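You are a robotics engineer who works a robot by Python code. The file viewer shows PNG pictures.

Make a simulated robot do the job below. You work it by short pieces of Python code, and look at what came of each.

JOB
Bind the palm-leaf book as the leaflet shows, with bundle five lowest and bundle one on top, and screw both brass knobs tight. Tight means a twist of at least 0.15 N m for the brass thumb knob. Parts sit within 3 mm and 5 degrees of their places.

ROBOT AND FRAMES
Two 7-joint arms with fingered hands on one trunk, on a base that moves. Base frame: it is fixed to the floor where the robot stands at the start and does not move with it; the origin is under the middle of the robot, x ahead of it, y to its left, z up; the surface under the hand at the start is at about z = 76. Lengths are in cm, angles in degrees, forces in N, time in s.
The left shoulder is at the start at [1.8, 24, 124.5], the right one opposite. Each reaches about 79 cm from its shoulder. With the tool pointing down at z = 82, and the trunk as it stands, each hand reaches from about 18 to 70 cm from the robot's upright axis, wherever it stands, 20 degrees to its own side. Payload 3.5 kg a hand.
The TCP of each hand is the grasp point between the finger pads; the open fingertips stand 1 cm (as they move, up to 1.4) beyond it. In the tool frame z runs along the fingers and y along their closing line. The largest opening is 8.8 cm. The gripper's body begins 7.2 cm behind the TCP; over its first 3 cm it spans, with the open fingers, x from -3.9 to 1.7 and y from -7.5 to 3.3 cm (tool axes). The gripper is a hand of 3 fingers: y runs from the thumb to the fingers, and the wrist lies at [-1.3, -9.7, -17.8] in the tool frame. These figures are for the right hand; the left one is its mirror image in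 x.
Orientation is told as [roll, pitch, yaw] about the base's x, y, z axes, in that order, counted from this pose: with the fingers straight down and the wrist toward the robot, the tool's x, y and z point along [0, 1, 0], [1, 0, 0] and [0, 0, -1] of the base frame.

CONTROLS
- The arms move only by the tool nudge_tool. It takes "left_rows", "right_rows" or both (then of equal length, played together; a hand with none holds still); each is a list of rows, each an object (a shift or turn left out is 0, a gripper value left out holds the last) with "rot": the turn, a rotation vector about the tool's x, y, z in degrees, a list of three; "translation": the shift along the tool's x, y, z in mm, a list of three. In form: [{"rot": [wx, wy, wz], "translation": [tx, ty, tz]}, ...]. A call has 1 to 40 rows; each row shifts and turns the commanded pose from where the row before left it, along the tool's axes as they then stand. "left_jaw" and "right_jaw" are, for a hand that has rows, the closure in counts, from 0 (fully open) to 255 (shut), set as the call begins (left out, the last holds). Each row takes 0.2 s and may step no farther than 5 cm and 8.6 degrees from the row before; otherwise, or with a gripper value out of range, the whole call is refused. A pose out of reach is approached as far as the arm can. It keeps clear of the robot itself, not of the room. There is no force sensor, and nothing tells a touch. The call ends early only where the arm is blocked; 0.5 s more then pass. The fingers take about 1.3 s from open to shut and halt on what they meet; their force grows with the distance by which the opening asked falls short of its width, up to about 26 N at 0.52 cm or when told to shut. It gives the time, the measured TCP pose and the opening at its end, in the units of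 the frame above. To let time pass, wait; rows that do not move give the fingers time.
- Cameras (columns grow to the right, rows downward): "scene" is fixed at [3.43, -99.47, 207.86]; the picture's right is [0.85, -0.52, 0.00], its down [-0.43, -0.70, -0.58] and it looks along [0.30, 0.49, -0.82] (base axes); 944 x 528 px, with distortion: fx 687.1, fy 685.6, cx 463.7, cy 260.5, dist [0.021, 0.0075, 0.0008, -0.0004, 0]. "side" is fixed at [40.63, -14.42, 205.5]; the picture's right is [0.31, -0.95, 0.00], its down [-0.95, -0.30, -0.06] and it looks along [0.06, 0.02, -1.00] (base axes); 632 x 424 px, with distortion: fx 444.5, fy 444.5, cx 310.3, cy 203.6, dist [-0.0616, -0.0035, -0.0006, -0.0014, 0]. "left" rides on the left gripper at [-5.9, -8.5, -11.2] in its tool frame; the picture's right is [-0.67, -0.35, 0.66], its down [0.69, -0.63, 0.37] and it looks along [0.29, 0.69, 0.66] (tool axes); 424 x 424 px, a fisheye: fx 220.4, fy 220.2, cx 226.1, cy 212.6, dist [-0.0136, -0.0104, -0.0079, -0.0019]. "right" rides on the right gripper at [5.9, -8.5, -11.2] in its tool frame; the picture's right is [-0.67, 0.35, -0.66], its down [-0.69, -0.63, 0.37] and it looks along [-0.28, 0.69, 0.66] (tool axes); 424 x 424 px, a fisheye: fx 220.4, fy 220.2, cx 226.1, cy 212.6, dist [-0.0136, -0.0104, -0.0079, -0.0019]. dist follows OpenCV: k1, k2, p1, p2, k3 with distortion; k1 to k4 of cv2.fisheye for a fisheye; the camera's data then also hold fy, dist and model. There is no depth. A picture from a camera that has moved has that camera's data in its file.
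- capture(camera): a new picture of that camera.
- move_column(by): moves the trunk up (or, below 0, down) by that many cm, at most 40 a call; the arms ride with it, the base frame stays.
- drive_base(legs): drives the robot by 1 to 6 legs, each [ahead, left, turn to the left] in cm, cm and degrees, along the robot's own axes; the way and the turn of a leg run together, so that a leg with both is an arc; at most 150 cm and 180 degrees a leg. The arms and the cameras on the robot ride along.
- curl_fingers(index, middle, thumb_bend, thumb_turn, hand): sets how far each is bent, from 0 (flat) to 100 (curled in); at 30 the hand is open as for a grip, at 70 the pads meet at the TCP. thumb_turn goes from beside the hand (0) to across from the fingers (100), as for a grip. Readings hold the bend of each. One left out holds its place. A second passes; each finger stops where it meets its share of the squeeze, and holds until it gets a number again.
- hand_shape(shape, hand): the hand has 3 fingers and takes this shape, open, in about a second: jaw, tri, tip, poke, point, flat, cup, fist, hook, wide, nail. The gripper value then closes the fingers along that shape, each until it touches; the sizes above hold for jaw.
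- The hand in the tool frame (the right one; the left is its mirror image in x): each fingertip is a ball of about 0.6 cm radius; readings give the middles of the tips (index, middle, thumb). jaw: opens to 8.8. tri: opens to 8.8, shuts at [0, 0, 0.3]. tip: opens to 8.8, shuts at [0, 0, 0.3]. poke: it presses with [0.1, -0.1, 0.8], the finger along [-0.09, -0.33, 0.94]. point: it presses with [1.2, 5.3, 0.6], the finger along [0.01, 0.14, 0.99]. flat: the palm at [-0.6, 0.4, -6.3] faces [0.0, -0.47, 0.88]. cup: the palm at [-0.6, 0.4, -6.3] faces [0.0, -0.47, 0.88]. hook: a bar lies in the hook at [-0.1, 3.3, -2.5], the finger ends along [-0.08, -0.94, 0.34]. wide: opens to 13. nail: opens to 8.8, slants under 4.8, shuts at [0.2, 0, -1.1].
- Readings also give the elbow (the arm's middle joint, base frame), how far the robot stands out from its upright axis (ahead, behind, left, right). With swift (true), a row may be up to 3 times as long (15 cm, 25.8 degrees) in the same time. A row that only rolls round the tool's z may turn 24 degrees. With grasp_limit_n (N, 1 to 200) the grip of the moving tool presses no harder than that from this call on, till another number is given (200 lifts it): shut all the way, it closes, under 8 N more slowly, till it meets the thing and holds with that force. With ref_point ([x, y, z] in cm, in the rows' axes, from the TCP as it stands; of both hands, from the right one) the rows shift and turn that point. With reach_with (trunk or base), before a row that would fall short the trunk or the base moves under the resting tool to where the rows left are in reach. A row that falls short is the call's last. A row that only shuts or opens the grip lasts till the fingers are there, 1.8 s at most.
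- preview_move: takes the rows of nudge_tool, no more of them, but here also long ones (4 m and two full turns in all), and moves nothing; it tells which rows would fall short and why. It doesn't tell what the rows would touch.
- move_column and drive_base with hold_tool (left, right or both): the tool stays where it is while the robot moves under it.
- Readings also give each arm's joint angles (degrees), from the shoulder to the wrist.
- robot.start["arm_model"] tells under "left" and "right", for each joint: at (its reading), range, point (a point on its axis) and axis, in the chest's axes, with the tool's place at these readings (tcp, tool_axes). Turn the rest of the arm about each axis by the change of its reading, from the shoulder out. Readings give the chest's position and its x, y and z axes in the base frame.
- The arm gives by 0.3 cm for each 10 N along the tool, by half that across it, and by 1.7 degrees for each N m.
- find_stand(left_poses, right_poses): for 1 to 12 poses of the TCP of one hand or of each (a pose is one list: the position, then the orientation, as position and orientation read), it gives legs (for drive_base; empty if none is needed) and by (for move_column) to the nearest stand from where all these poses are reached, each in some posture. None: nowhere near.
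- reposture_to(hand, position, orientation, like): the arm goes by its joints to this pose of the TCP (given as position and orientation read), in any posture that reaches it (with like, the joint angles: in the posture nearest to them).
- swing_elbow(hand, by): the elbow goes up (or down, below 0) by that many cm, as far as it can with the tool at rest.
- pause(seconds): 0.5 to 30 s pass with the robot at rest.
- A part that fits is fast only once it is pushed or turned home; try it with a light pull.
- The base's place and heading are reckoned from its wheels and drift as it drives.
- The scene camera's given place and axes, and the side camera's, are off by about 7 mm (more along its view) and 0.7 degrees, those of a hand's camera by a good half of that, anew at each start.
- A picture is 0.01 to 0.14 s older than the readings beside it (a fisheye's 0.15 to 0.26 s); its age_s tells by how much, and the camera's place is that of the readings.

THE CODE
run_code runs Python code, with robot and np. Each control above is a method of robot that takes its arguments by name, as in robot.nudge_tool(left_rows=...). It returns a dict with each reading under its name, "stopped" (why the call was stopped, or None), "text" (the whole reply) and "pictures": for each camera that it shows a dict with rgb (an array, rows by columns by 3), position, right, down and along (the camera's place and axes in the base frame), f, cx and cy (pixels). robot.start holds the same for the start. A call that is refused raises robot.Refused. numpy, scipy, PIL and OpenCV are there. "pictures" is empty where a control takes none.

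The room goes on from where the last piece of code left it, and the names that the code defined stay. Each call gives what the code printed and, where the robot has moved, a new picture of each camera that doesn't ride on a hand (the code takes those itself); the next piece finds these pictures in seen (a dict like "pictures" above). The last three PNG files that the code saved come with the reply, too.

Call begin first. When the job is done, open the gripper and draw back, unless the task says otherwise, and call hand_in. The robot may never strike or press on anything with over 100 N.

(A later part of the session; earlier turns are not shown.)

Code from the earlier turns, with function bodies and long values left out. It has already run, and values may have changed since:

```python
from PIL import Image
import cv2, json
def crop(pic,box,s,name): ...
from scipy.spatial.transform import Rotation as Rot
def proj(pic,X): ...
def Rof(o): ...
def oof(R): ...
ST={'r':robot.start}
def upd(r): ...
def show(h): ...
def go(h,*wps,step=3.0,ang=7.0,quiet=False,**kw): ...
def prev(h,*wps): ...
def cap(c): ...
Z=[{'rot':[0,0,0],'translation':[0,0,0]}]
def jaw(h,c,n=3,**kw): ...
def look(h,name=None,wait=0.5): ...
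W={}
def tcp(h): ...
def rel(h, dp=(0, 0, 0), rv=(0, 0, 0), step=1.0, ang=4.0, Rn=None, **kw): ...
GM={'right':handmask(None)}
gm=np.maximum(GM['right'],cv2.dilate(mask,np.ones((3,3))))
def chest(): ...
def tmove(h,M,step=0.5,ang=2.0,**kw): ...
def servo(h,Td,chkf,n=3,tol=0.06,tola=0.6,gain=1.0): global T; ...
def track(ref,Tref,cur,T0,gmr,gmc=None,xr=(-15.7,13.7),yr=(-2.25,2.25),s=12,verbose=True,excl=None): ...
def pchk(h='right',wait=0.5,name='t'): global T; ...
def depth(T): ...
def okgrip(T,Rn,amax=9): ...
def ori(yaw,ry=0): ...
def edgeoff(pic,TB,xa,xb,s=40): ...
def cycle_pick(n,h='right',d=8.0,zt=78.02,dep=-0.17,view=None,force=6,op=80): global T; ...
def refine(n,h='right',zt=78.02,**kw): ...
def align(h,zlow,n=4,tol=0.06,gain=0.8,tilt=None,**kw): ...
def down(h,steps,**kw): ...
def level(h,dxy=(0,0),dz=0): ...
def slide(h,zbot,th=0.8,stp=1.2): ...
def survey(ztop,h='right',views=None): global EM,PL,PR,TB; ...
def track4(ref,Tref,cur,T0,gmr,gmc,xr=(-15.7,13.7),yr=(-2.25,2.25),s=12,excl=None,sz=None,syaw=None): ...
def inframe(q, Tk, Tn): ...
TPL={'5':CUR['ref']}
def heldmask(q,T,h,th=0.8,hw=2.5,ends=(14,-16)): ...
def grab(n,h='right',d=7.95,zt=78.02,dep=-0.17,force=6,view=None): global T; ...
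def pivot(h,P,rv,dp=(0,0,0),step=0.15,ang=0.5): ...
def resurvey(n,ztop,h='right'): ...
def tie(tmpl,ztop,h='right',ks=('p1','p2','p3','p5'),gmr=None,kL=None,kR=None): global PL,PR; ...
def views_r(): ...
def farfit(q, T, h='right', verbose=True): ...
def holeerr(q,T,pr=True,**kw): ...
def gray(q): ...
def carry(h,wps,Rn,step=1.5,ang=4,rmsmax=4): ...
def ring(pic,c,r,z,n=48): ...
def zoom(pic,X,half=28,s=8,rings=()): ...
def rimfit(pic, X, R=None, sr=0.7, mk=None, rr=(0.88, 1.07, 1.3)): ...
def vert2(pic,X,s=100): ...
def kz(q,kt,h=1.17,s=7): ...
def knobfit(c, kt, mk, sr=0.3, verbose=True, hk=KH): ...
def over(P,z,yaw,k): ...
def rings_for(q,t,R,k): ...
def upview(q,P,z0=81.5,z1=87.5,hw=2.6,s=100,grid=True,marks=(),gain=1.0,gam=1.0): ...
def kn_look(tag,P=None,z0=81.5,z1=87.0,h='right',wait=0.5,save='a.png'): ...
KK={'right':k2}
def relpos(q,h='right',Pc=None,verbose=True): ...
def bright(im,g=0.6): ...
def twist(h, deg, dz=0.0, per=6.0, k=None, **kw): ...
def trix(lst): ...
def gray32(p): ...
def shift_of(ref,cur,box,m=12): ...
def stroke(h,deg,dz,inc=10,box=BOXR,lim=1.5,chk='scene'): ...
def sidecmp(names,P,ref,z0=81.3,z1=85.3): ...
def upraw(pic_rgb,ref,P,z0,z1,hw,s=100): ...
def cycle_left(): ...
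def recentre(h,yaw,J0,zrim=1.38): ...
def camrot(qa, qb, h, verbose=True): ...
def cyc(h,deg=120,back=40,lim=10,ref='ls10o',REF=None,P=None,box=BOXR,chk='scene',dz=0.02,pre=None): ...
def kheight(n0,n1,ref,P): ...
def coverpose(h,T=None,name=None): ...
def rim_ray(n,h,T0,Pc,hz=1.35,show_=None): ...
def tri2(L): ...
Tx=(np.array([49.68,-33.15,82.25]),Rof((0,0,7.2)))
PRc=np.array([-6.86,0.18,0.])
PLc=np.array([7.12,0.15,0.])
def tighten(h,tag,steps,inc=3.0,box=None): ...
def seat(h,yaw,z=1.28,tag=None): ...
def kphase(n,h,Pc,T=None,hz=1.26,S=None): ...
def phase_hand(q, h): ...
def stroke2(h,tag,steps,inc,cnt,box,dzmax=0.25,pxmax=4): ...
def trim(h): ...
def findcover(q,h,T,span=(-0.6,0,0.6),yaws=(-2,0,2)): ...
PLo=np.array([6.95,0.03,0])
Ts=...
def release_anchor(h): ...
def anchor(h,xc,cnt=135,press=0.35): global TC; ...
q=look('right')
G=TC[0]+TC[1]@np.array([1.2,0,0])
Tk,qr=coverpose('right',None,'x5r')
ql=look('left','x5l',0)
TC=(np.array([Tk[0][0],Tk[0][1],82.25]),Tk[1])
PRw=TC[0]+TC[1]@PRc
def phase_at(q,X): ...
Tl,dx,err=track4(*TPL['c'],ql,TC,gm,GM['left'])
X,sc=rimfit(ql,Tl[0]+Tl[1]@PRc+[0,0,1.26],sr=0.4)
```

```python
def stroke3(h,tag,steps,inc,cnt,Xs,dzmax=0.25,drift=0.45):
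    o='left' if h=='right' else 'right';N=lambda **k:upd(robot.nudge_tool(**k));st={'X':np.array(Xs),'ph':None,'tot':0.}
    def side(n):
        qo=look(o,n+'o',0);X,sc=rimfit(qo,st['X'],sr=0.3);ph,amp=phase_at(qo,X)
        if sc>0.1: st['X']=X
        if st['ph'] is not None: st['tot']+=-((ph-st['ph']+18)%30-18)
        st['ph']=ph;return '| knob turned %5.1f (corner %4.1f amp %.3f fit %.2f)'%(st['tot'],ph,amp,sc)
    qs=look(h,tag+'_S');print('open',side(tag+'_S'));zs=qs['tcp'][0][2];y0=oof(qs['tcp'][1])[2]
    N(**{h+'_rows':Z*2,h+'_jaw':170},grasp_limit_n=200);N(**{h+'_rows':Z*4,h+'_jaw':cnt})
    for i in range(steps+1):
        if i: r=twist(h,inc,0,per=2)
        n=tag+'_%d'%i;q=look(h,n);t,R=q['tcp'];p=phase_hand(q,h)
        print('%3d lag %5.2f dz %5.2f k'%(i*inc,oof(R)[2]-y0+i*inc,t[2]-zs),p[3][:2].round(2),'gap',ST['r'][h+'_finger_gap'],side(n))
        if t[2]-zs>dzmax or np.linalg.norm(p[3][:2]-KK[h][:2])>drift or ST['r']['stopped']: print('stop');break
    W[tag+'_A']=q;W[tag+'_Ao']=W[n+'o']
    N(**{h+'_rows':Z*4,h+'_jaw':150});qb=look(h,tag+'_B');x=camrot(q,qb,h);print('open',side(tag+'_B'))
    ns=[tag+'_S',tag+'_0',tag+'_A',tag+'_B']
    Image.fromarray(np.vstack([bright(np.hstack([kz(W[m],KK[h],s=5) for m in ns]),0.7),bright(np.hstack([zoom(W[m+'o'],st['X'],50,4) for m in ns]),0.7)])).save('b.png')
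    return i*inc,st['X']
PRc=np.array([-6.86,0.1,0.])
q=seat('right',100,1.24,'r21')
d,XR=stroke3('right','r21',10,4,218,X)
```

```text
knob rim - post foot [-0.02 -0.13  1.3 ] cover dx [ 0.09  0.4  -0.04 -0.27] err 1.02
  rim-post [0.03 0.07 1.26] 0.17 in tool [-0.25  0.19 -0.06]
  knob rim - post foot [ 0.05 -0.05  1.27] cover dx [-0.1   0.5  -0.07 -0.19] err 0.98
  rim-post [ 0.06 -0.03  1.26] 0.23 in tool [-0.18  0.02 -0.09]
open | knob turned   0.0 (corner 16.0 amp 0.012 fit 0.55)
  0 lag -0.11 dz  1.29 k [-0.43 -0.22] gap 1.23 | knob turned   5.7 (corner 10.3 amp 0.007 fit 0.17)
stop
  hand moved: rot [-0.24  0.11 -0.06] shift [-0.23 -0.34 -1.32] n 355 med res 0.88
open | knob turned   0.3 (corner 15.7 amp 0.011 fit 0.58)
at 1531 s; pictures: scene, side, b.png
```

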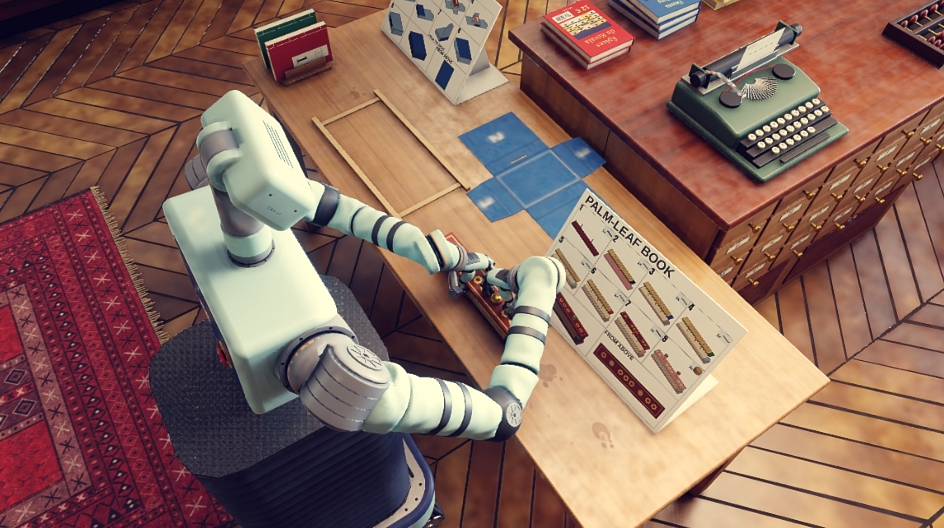

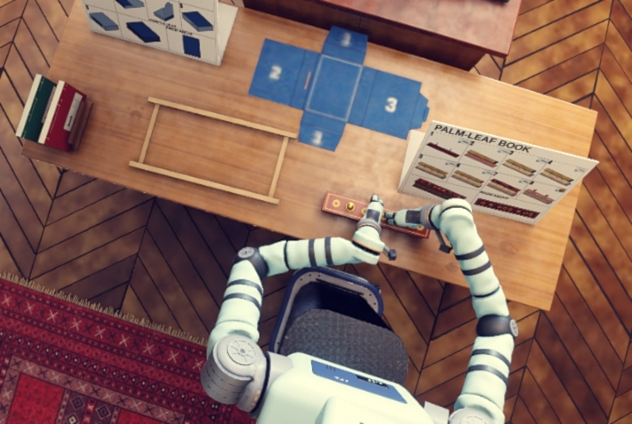

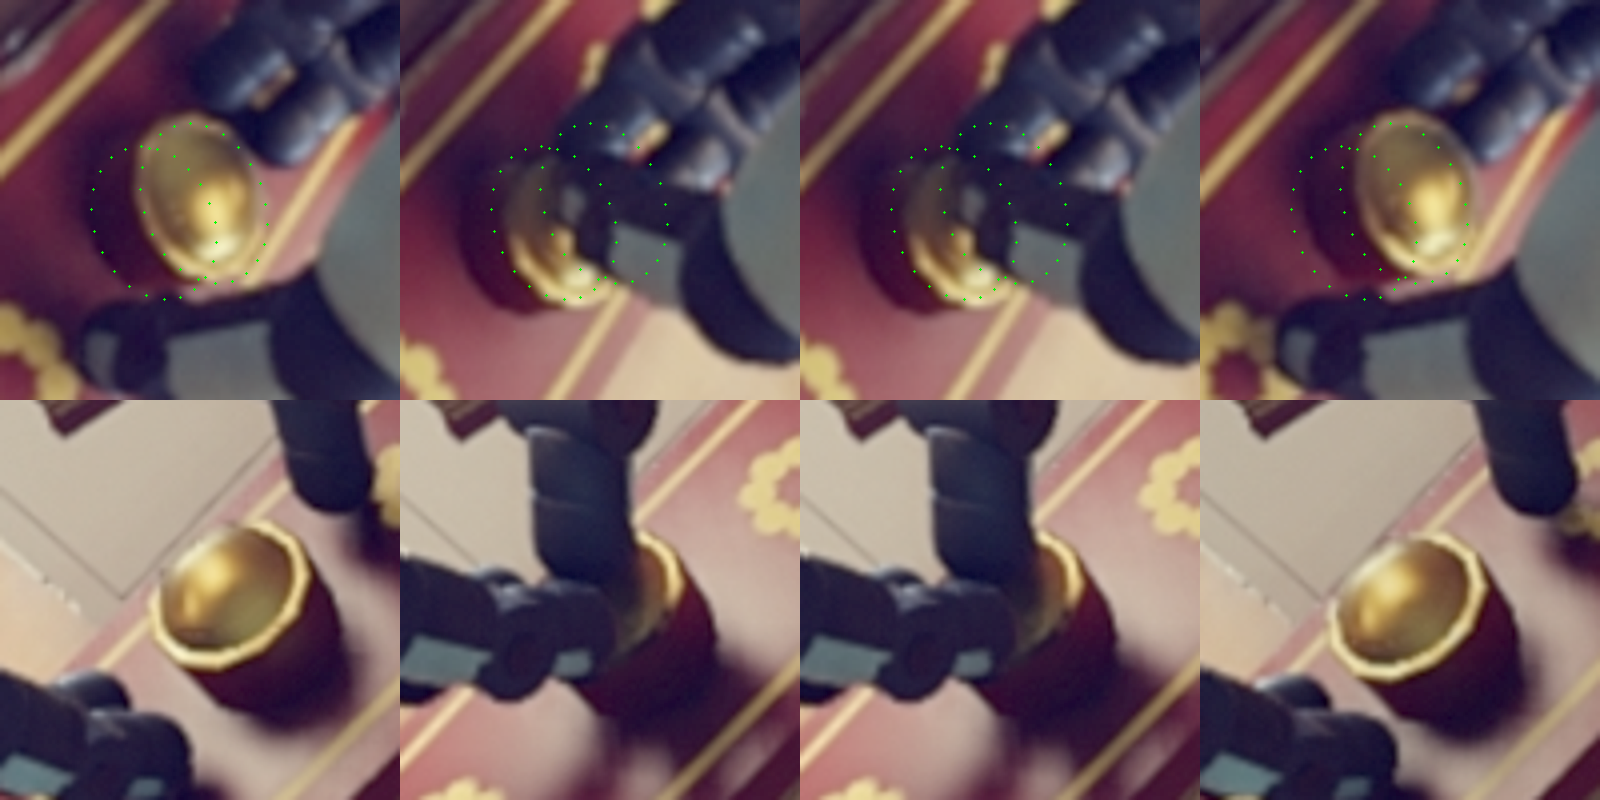

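```python
for n in ('rs8','rs9','rt1','ru0','rv0','r20_S','r21_S','r21_B'):
    q=W[n];print(n,q['tcp'][0].round(2),q['read'][0])
qa=look('right','tc0');look('left','tc0o',0);Rr=Rof((0,0,100));tot=0
for i in range(1,7):
    rel('right',(0,0,-0.12),step=0.06,Rn=Rr);tot+=0.12
    q=look('right','tc%d'%i);ql=look('left','tc%do'%i,0);x=camrot(qa,q,'right',verbose=False)
    print('cmd %.2f'%tot,'went',x[3:].round(2),'tcp',q['tcp'][0].round(2),ST['r']['right_position'],ST['r']['right_fingertips'])
    if tot+x[5]>0.28: break
def tipdots(qo,q,tips,off=(0,0,0)):
    t,R=q['tcp'];return [proj(qo,np.array([t+R@np.array(p)+off for p in tips]))]
tips=ST['r']['right_fingertips']
Image.fromarray(bright(np.hstack([zoom(W[m+'o'],XR,60,6,tipdots(W[m+'o'],W[m],tips)+[ring(W[m+'o'],XR,1.2,XR[2],24)]) for m in ('tc0','tc%d'%i)]),0.6)).save('a.png')
```

```text
rs8 [ 50.81 -38.98  83.3 ] [ 50.78 -38.97  83.39]
rs9 [ 50.74 -39.1   83.44] [ 50.84 -38.98  83.56]
rt1 [ 50.85 -39.14  83.18] [ 50.94 -39.25  83.15]
ru0 [ 51.19 -38.45  83.46] [ 51.42 -38.5   83.44]
rv0 [ 51.3  -38.49  83.4 ] [ 51.26 -38.54  83.33]
r20_S [ 51.41 -38.86  83.4 ] [ 51.47 -38.62  83.35]
r21_S [ 50.41 -38.02  83.33] [ 50.56 -37.93  83.35]
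r21_B [ 50.64 -37.94  83.43] [ 50.56 -37.88  83.33]
cmd 0.12 went [-0.01  0.01 -0.13] tcp [ 50.57 -37.92  83.25] [50.53, -37.85, 83.2] [[0.48, 2.42, 0.23], [-0.9, 2.42, 0.28], [0.03, -2.52, 0.19]]
cmd 0.24 went [ 0.02 -0.15 -0.29] tcp [ 50.4  -37.96  83.2 ] [50.53, -37.94, 83.18] [[0.48, 2.42, 0.23], [-0.9, 2.42, 0.28], [0.03, -2.52, 0.19]]
cmd 0.36 went [ 0.07 -0.06 -0.42] tcp [ 50.35 -37.91  83.19] [50.47, -37.89, 83.16] [[0.48, 2.42, 0.23], [-0.9, 2.42, 0.28], [0.03, -2.52, 0.19]]
cmd 0.48 went [ 0.02 -0.08 -0.37] tcp [ 50.38 -37.91  83.18] [50.5, -37.89, 83.15] [[0.48, 2.42, 0.23], [-0.9, 2.42, 0.28], [0.03, -2.52, 0.19]]
cmd 0.60 went [-0.08 -0.01 -0.32] tcp [ 50.38 -37.98  83.2 ] [50.48, -37.76, 83.22] [[0.48, 2.42, 0.23], [-0.9, 2.42, 0.28], [0.03, -2.52, 0.19]]
at 1539 s; pictures: scene, side, a.png
```

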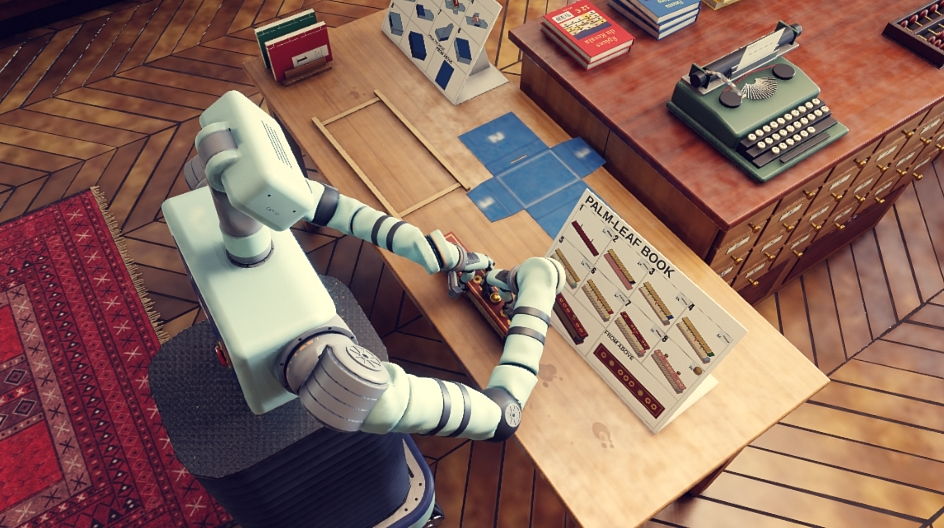

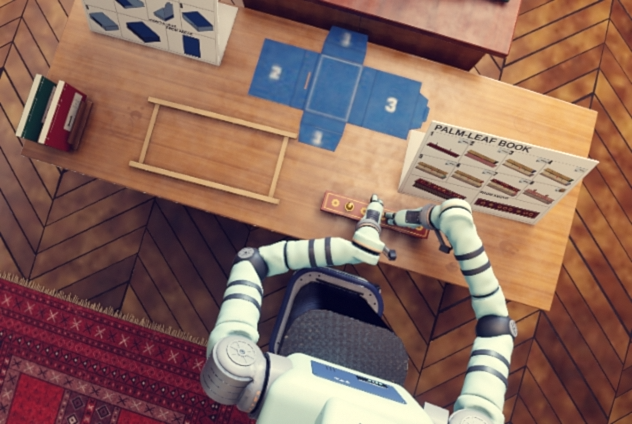

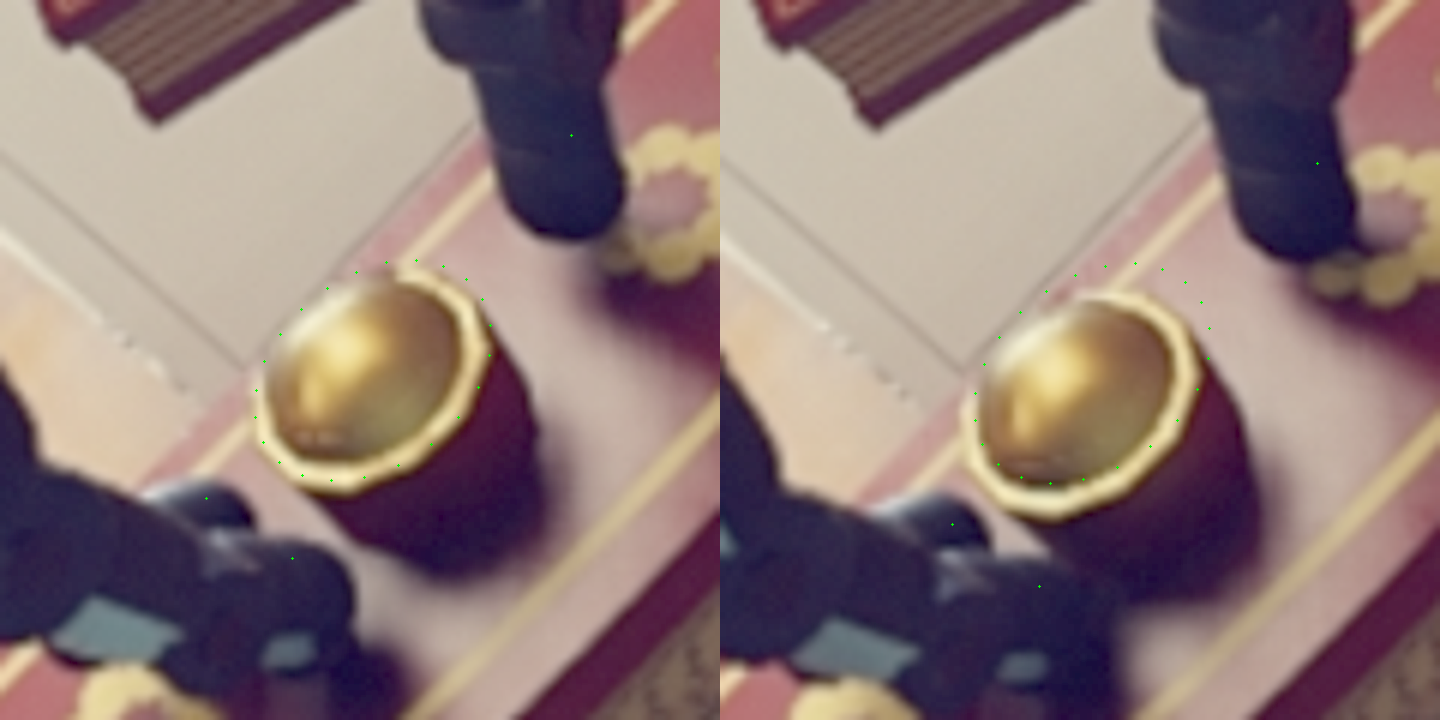

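```python
rel('right',(0,0,0.5),step=0.12,Rn=Rr)
look('right','tcE');look('left','tcEo',0)
for n in ('x5l','r21_So','r21_0o','r21_Bo','tc0o','tc1o','tc2o','tc3o','tc5o','tcEo'):
    q=W[n];Tl,dx,err=track4(*TPL['c'],q,(TC[0]+[0,0.4,0],TC[1]),gm,GM['left']);t,R=q['tcp']
    print(n,'left tcp',t.round(2),oof(R).round(1),'cover',Tl[0].round(2),'%.2f'%oof(Tl[1])[2],'tcp in cover',(Tl[1].T@(t-Tl[0])).round(2),'%.2f'%err)
print(ST['r']['left_fingertips'],ST['r']['left_finger_gap'])
Image.fromarray(np.hstack([np.asarray(Image.fromarray(W[n]['rgb']).resize((700,700),Image.BICUBIC)) for n in ('tcE','tcEo')])).save('a.png')
crop(cap('scene'),(410,200,590,380),5,'c.png')
```

```text
x5l left tcp [ 50.37 -30.12  80.32] [ 0.  -0.2  0.7] cover [ 50.3  -31.22  82.15] 0.71 tcp in cover [1.1  0.08 1.83] 0.68
r21_So left tcp [ 50.44 -30.24  80.31] [ 0.1 -0.4  1.2] cover [ 50.36 -30.82  82.13] 0.47 tcp in cover [0.58 0.09 1.82] 0.86
r21_0o left tcp [ 50.36 -30.11  80.31] [ 0.1 -0.3  1.3] cover [ 50.42 -30.53  82.11] 1.74 tcp in cover [ 0.42 -0.05  1.8 ] 0.74
r21_Bo left tcp [ 50.39 -30.2   80.25] [-0.1 -0.2  1.2] cover [ 50.34 -30.53  82.08] 1.84 tcp in cover [0.33 0.06 1.83] 0.97
tc0o left tcp [ 50.45 -30.15  80.16] [-0.1 -0.4  1.2] cover [ 50.17 -31.06  82.3 ] 1.76 tcp in cover [0.9  0.3  2.14] 1.11
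tc1o left tcp [ 50.44 -30.14  80.16] [-0.1 -0.4  1.2] cover [ 50.15 -31.02  82.3 ] 1.62 tcp in cover [0.87 0.31 2.14] 1.11
tc2o left tcp [ 50.44 -30.16  80.14] [-0.1 -0.4  1.2] cover [ 50.12 -31.05  82.33] 1.48 tcp in cover [0.89 0.34 2.19] 1.11
tc3o left tcp [ 50.41 -30.14  80.15] [-0.1 -0.4  1.2] cover [ 50.07 -31.05  82.36] 1.37 tcp in cover [0.9  0.36 2.21] 1.11
tc5o left tcp [ 50.4  -30.13  80.16] [-0.1 -0.4  1.2] cover [ 50.06 -31.04  82.39] 1.29 tcp in cover [0.9  0.37 2.23] 1.11
tcEo left tcp [ 50.43 -30.16  80.15] [-0.1 -0.4  1.2] cover [ 50.1  -30.99  82.37] 1.15 tcp in cover [0.82 0.35 2.21] 1.10
[[-0.53, 2.95, 0.31], [0.78, 2.89, 0.39], [-0.03, -3.0, 0.23]] 4.42
at 1541 s; pictures: scene, side, a.png, c.png
```

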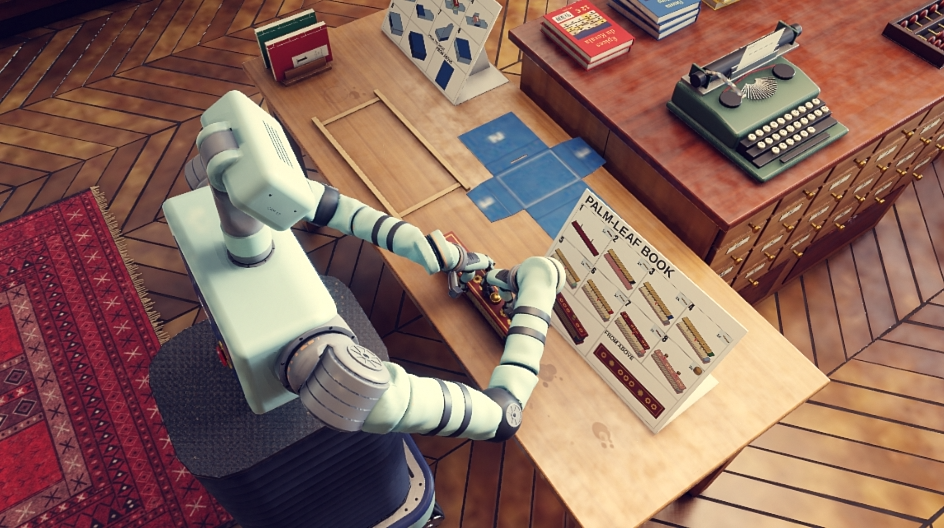

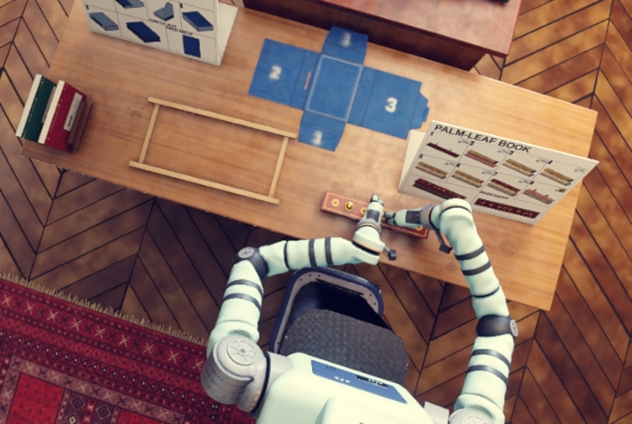

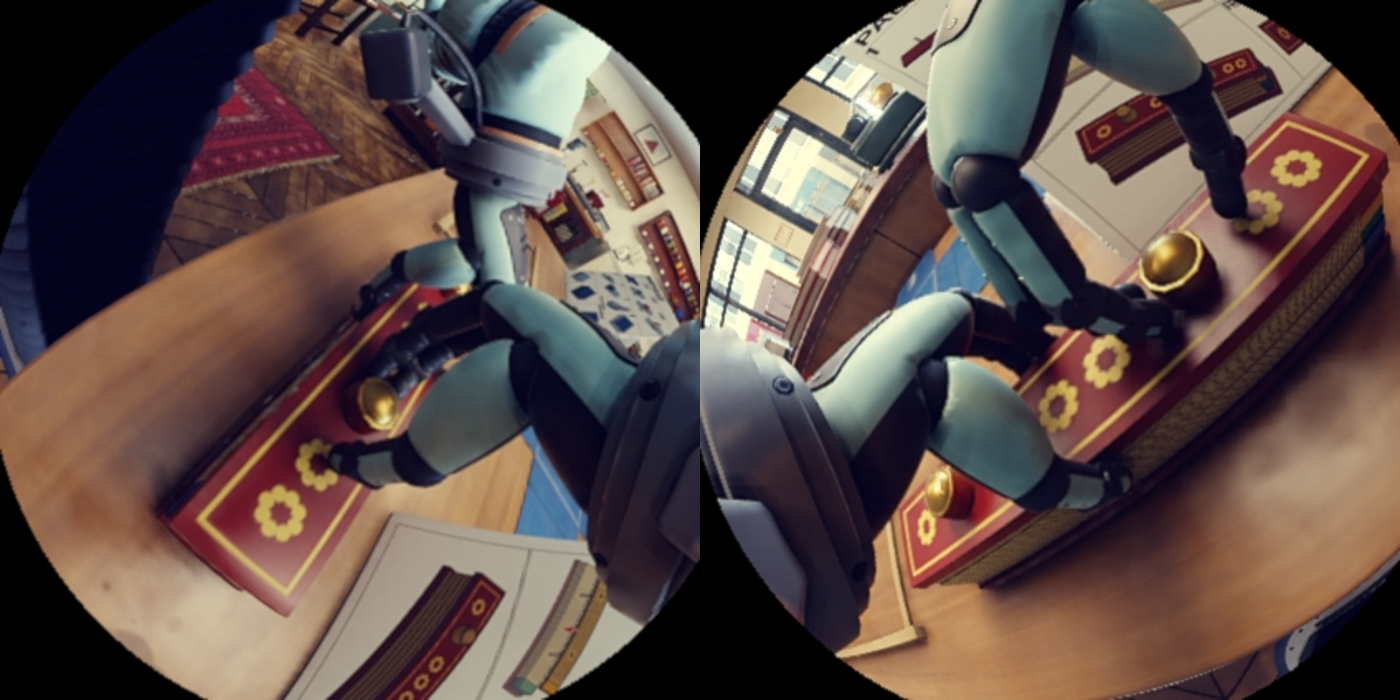

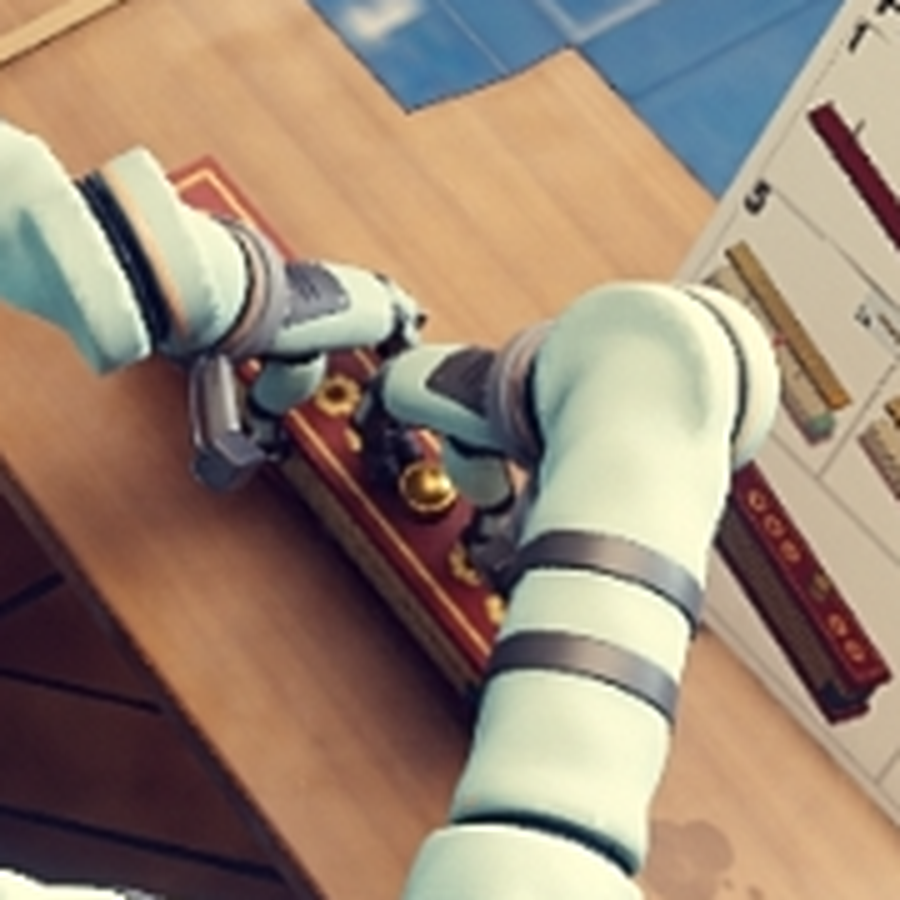

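```python
def bookpos(q,h,Tg):
    best=None
    for dy in (-0.5,0,0.5,1.0):
        Tl,dx,err=track4(*TPL['c'],q,(Tg[0]+[0,dy,0],Tg[1]),gm,GM[h])
        if best is None or err<best[0]: best=(err,Tl)
    return best[1],best[0]
Tg=(np.array([50.35,-30.4,82.15]),Rof((0,0,1.5)))
for n in ('tc0o','tc5o','tcEo'):
    Tl,err=bookpos(W[n],'left',Tg);t,R=W[n]['tcp'];print(n,Tl[0].round(2),'%.2f'%oof(Tl[1])[2],(Tl[1].T@(t-Tl[0])).round(2),'%.2f'%err)
for i in range(3):
    q=look('left','pz%d'%i,2.0);Tl,err=bookpos(q,'left',Tg);t,R=q['tcp'];print(ST['r']['time_s'],Tl[0].round(2),'%.2f'%oof(Tl[1])[2],(Tl[1].T@(t-Tl[0])).round(2),'%.2f'%err,ST['r']['left_fingertips'],ST['r']['left_bend'])
```

```text
tc0o [ 50.4  -30.44  81.97] 1.79 [0.29 0.06 1.81] 0.94
tc5o [ 50.34 -30.24  81.98] 1.31 [0.1  0.07 1.81] 0.98
tcEo [ 50.38 -30.21  81.96] 1.18 [0.04 0.06 1.81] 0.96
1543.0 [ 50.36 -30.07  81.97] 1.09 [-0.07  0.06  1.82] 0.96 [[-0.53, 2.95, 0.31], [0.78, 2.89, 0.39], [-0.03, -3.0, 0.23]] [49.0, 49.0, 52.0, 100.0]
1545.1 [ 50.36 -29.98  81.96] 1.05 [-0.15  0.07  1.82] 0.96 [[-0.48, 2.8, 0.26], [0.78, 2.89, 0.39], [-0.09, -2.9, 0.19]] [50.0, 50.0, 50.0, 99.0]
1547.1 [ 50.35 -29.92  81.98] 1.04 [-0.23  0.08  1.81] 0.96 [[-0.43, 2.85, 0.3], [1.01, 2.9, 0.35], [-0.15, -2.98, 0.12]] [49.0, 49.0, 52.0, 100.0]
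at 1547 s; pictures: scene, side
```

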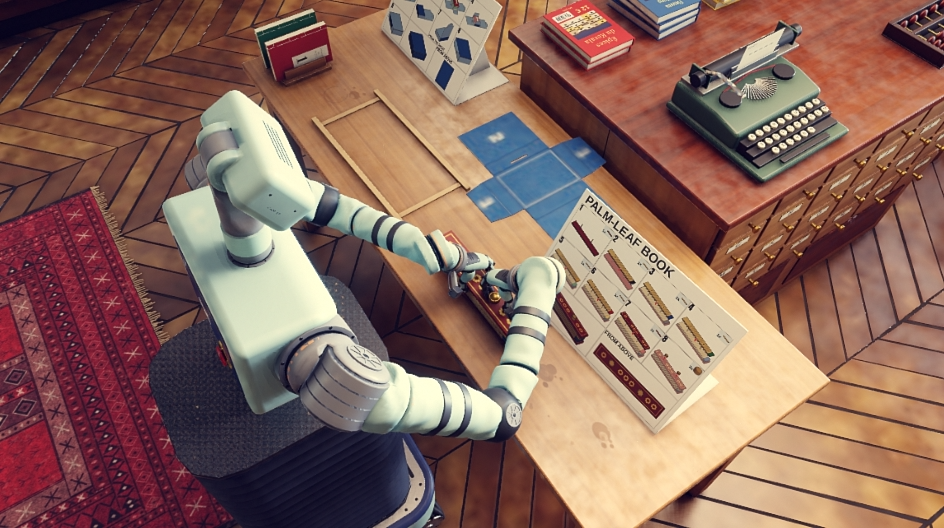

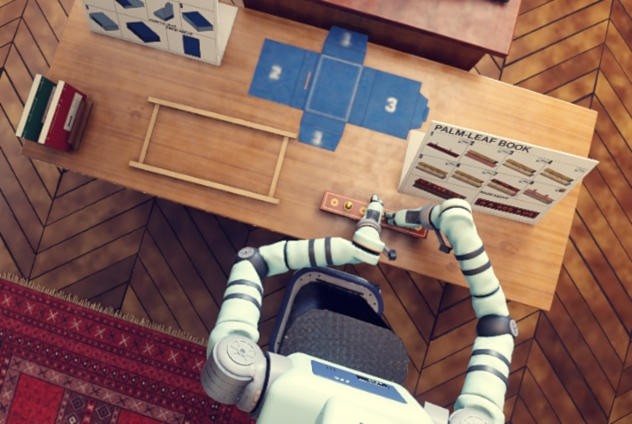

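```python
upd(robot.nudge_tool(right_rows=[{'translation':[0,0,-10]}]*4,left_rows=[{'translation':[0,0,-3.5]}]+Z*3,left_jaw=70))
go('right',((50.6,-41,88.5),(0,0,95)),step=1.5,quiet=True)
Tg=(np.array([50.35,-29.9,82.1]),Rof((0,0,1.1)))
for i in range(3):
    q=look('left','py%d'%i,2.0);Tl,err=bookpos(q,'left',(Tg[0]-[0,0.3,0],Tg[1]));t,R=q['tcp'];print(ST['r']['time_s'],Tl[0].round(2),'%.2f'%oof(Tl[1])[2],(Tl[1].T@(t-Tl[0])).round(2),'%.2f'%err)
qr=look('right','py_r',0)
Image.fromarray(np.hstack([np.asarray(Image.fromarray(p['rgb']).resize((700,700),Image.BICUBIC)) for p in (qr,q)])).save('a.png')
```

```text
1551.6 [ 50.33 -29.91  82.07] 0.99 [-0.25  0.09  1.96] 0.74
1553.6 [ 50.33 -29.91  82.07] 0.99 [-0.24  0.09  1.96] 0.74
1555.6 [ 50.33 -29.91  82.07] 0.99 [-0.24  0.09  1.96] 0.74
at 1556 s; pictures: scene, side, a.png
```

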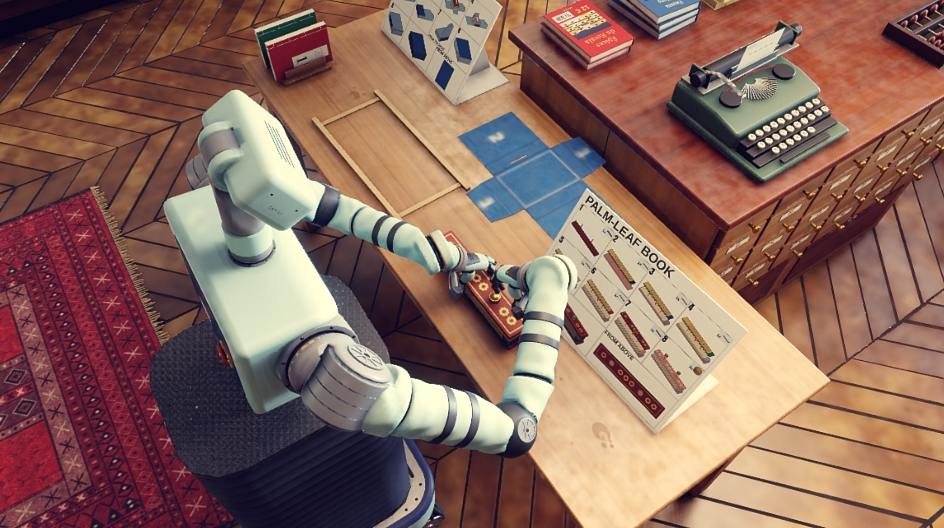

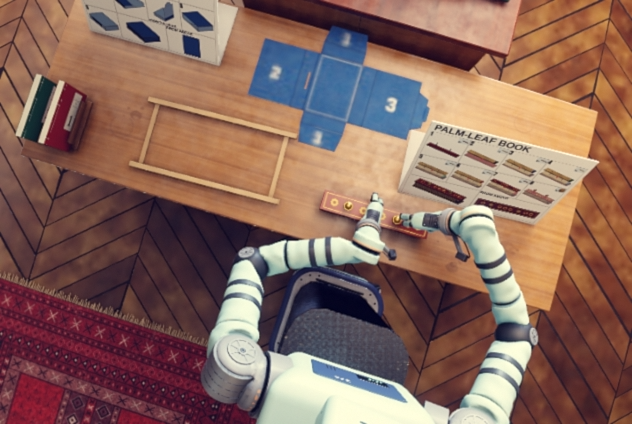

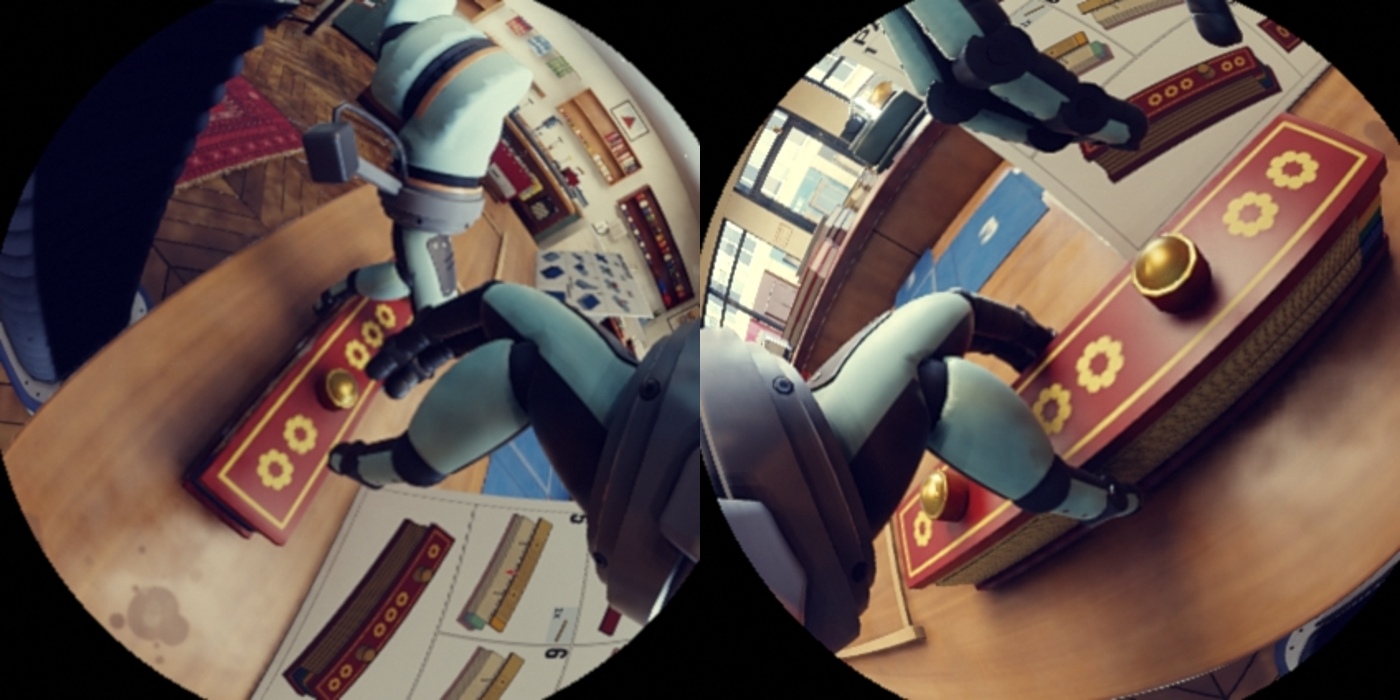

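```python
Ra=Rof((0,0,1.0))
go('right',((50.6,-43.5,89),(0,0,95)),step=1.5,quiet=True)
rel('left',(0,1.9,0),step=0.5,Rn=Ra)
jaw('left',90,n=2,grasp_limit_n=12);jaw('left',255,n=5,grasp_limit_n=12)
rel('left',(0,-2.0,0),step=0.25,Rn=Ra)
rel('left',(0,0,-0.25),step=0.1,Rn=Ra)
Tg=(np.array([50.35,-32.3,82.1]),Rof((0,0,1.1)))
for i in range(3):
    q=look('left','py%d'%i,2.0);Tl,err=bookpos(q,'left',Tg);t,R=q['tcp'];print(ST['r']['time_s'],Tl[0].round(2),'%.2f'%oof(Tl[1])[2],(Tl[1].T@(t-Tl[0])).round(2),'%.2f'%err,ST['r']['left_fingertips'],ST['r']['left_finger_gap'])
qr=look('right','py_r',0)
Image.fromarray(np.hstack([np.asarray(Image.fromarray(p['rgb']).resize((700,700),Image.BICUBIC)) for p in (qr,q)])).save('a.png')
```

```text
jaw 90 gap 5.65 [[-0.52, 3.43, 0.32], [0.87, 3.44, 0.29], [0.05, -3.49, 0.3]] [44.0, 44.0, 44.0, 99.0]
jaw 255 gap 4.78 [[-0.41, 2.88, 0.36], [0.86, 3.05, 0.3], [0.03, -3.09, 0.28]] [49.0, 48.0, 48.0, 100.0]
1565.2 [ 50.31 -31.56  82.01] 0.15 [1.24 0.11 2.13] 0.70 [[-0.41, 2.88, 0.36], [0.91, 2.93, 0.26], [0.08, -3.14, 0.31]] 4.76
1567.2 [ 50.3  -31.57  82.02] 0.16 [1.22 0.11 2.18] 0.70 [[-0.57, 2.85, 0.34], [0.91, 2.93, 0.26], [0.14, -3.14, 0.28]] 4.76
1569.2 [ 50.29 -31.57  82.01] 0.16 [1.21 0.11 2.19] 0.70 [[-0.57, 2.85, 0.34], [0.91, 2.93, 0.26], [0.14, -3.14, 0.28]] 4.76
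at 1569 s; pictures: scene, side, a.png
```

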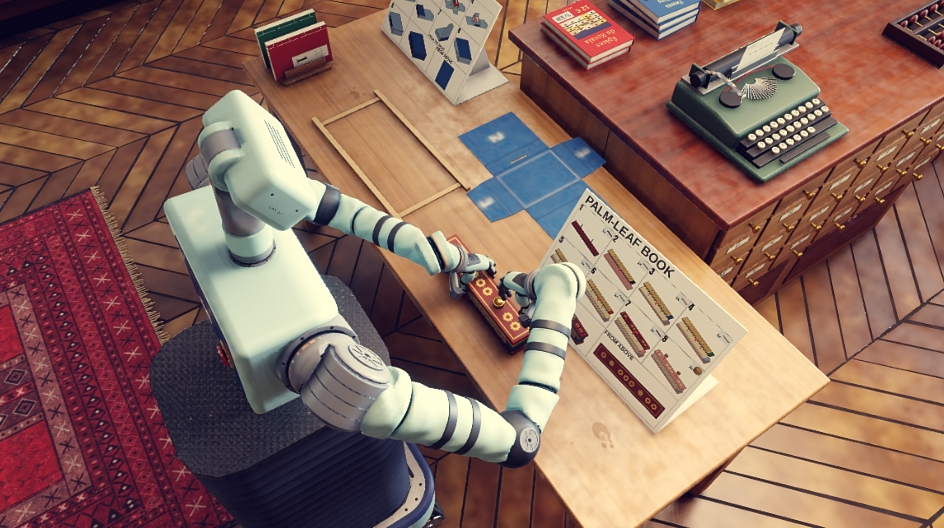

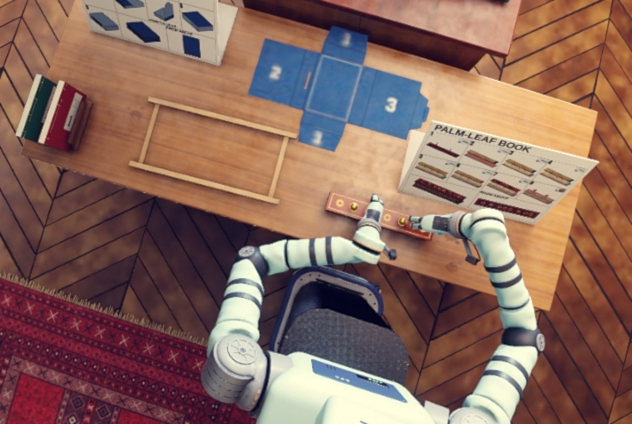

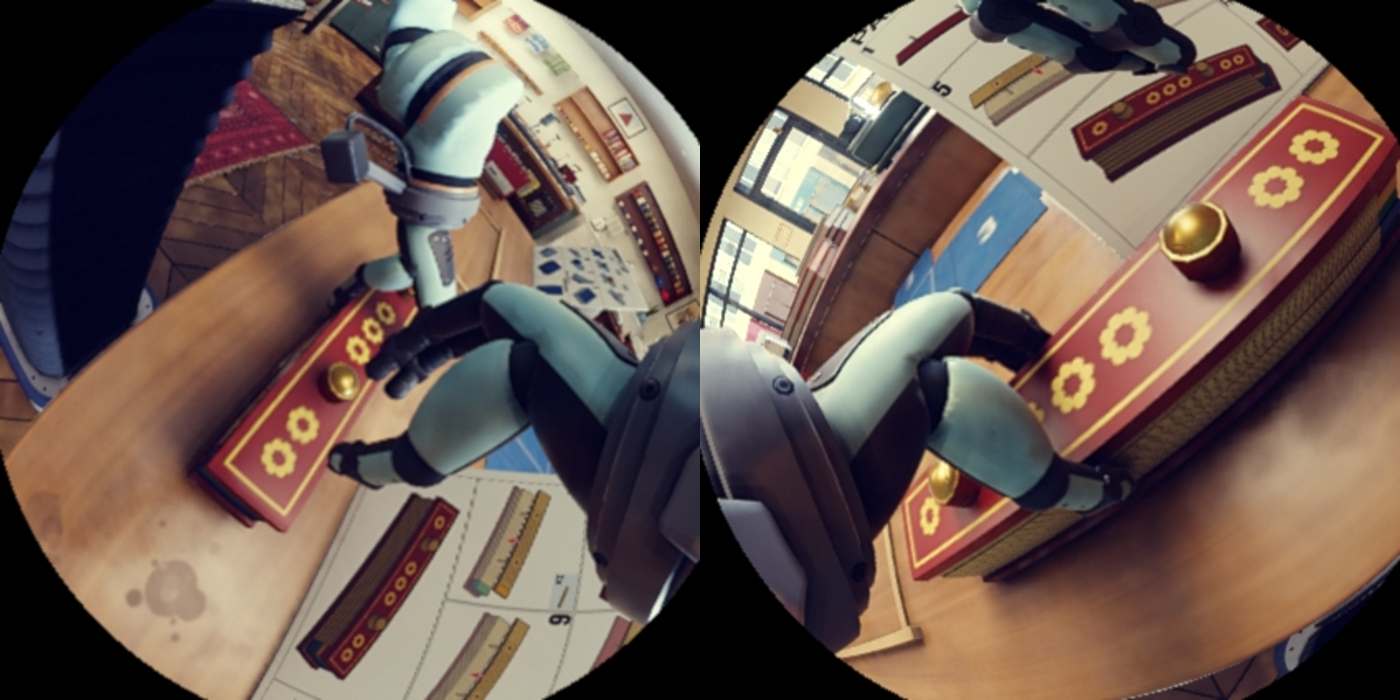

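```python
TC=(np.array([50.35,-31.8,82.25]),Rof((0,0,0.3)))
ql=W['py2'];Tl,err=bookpos(ql,'left',(TC[0],TC[1]));XR,sc=rimfit(ql,Tl[0]+Tl[1]@PRc+[0,0,1.26],sr=0.4);print(Tl[1].T@(XR-Tl[0]),sc,phase_at(ql,XR))
q=seat('right',100,1.2,'r22');print(q['tcp'][0],ST['r']['right_position'])
d,XR=stroke3('right','r22',10,4,208,XR)
```

```text
[-6.84  0.06 -1.26] 0.57056326 (np.float64(14.724335807044381), np.float64(0.012480789041173938))
  knob rim - post foot [0.04 0.02 1.13] cover dx [ 0.12  0.1  -0.08  0.01] err 1.02
  rim-post [0.05 0.   1.26] 0.17 in tool [-0.17 -0.02 -0.23]
[ 50.48 -38.57  83.2 ] [50.45, -38.48, 83.23]
open | knob turned   0.0 (corner 14.3 amp 0.010 fit 0.58)
  0 lag  0.08 dz -0.12 k [-0.3  0.2] gap 1.75 | knob turned  -0.8 (corner 15.1 amp 0.010 fit 0.57)
  4 lag  0.09 dz  0.01 k [0.2  0.36] gap 1.81 | knob turned   0.2 (corner 14.1 amp 0.012 fit 0.58)
stop
  hand moved: rot [ 0.06 -0.03 -0.02] shift [ 0.09 -0.03 -0.04] n 356 med res 0.22
open | knob turned  -0.4 (corner 14.7 amp 0.011 fit 0.57)
at 1583 s; pictures: scene, side, b.png
```

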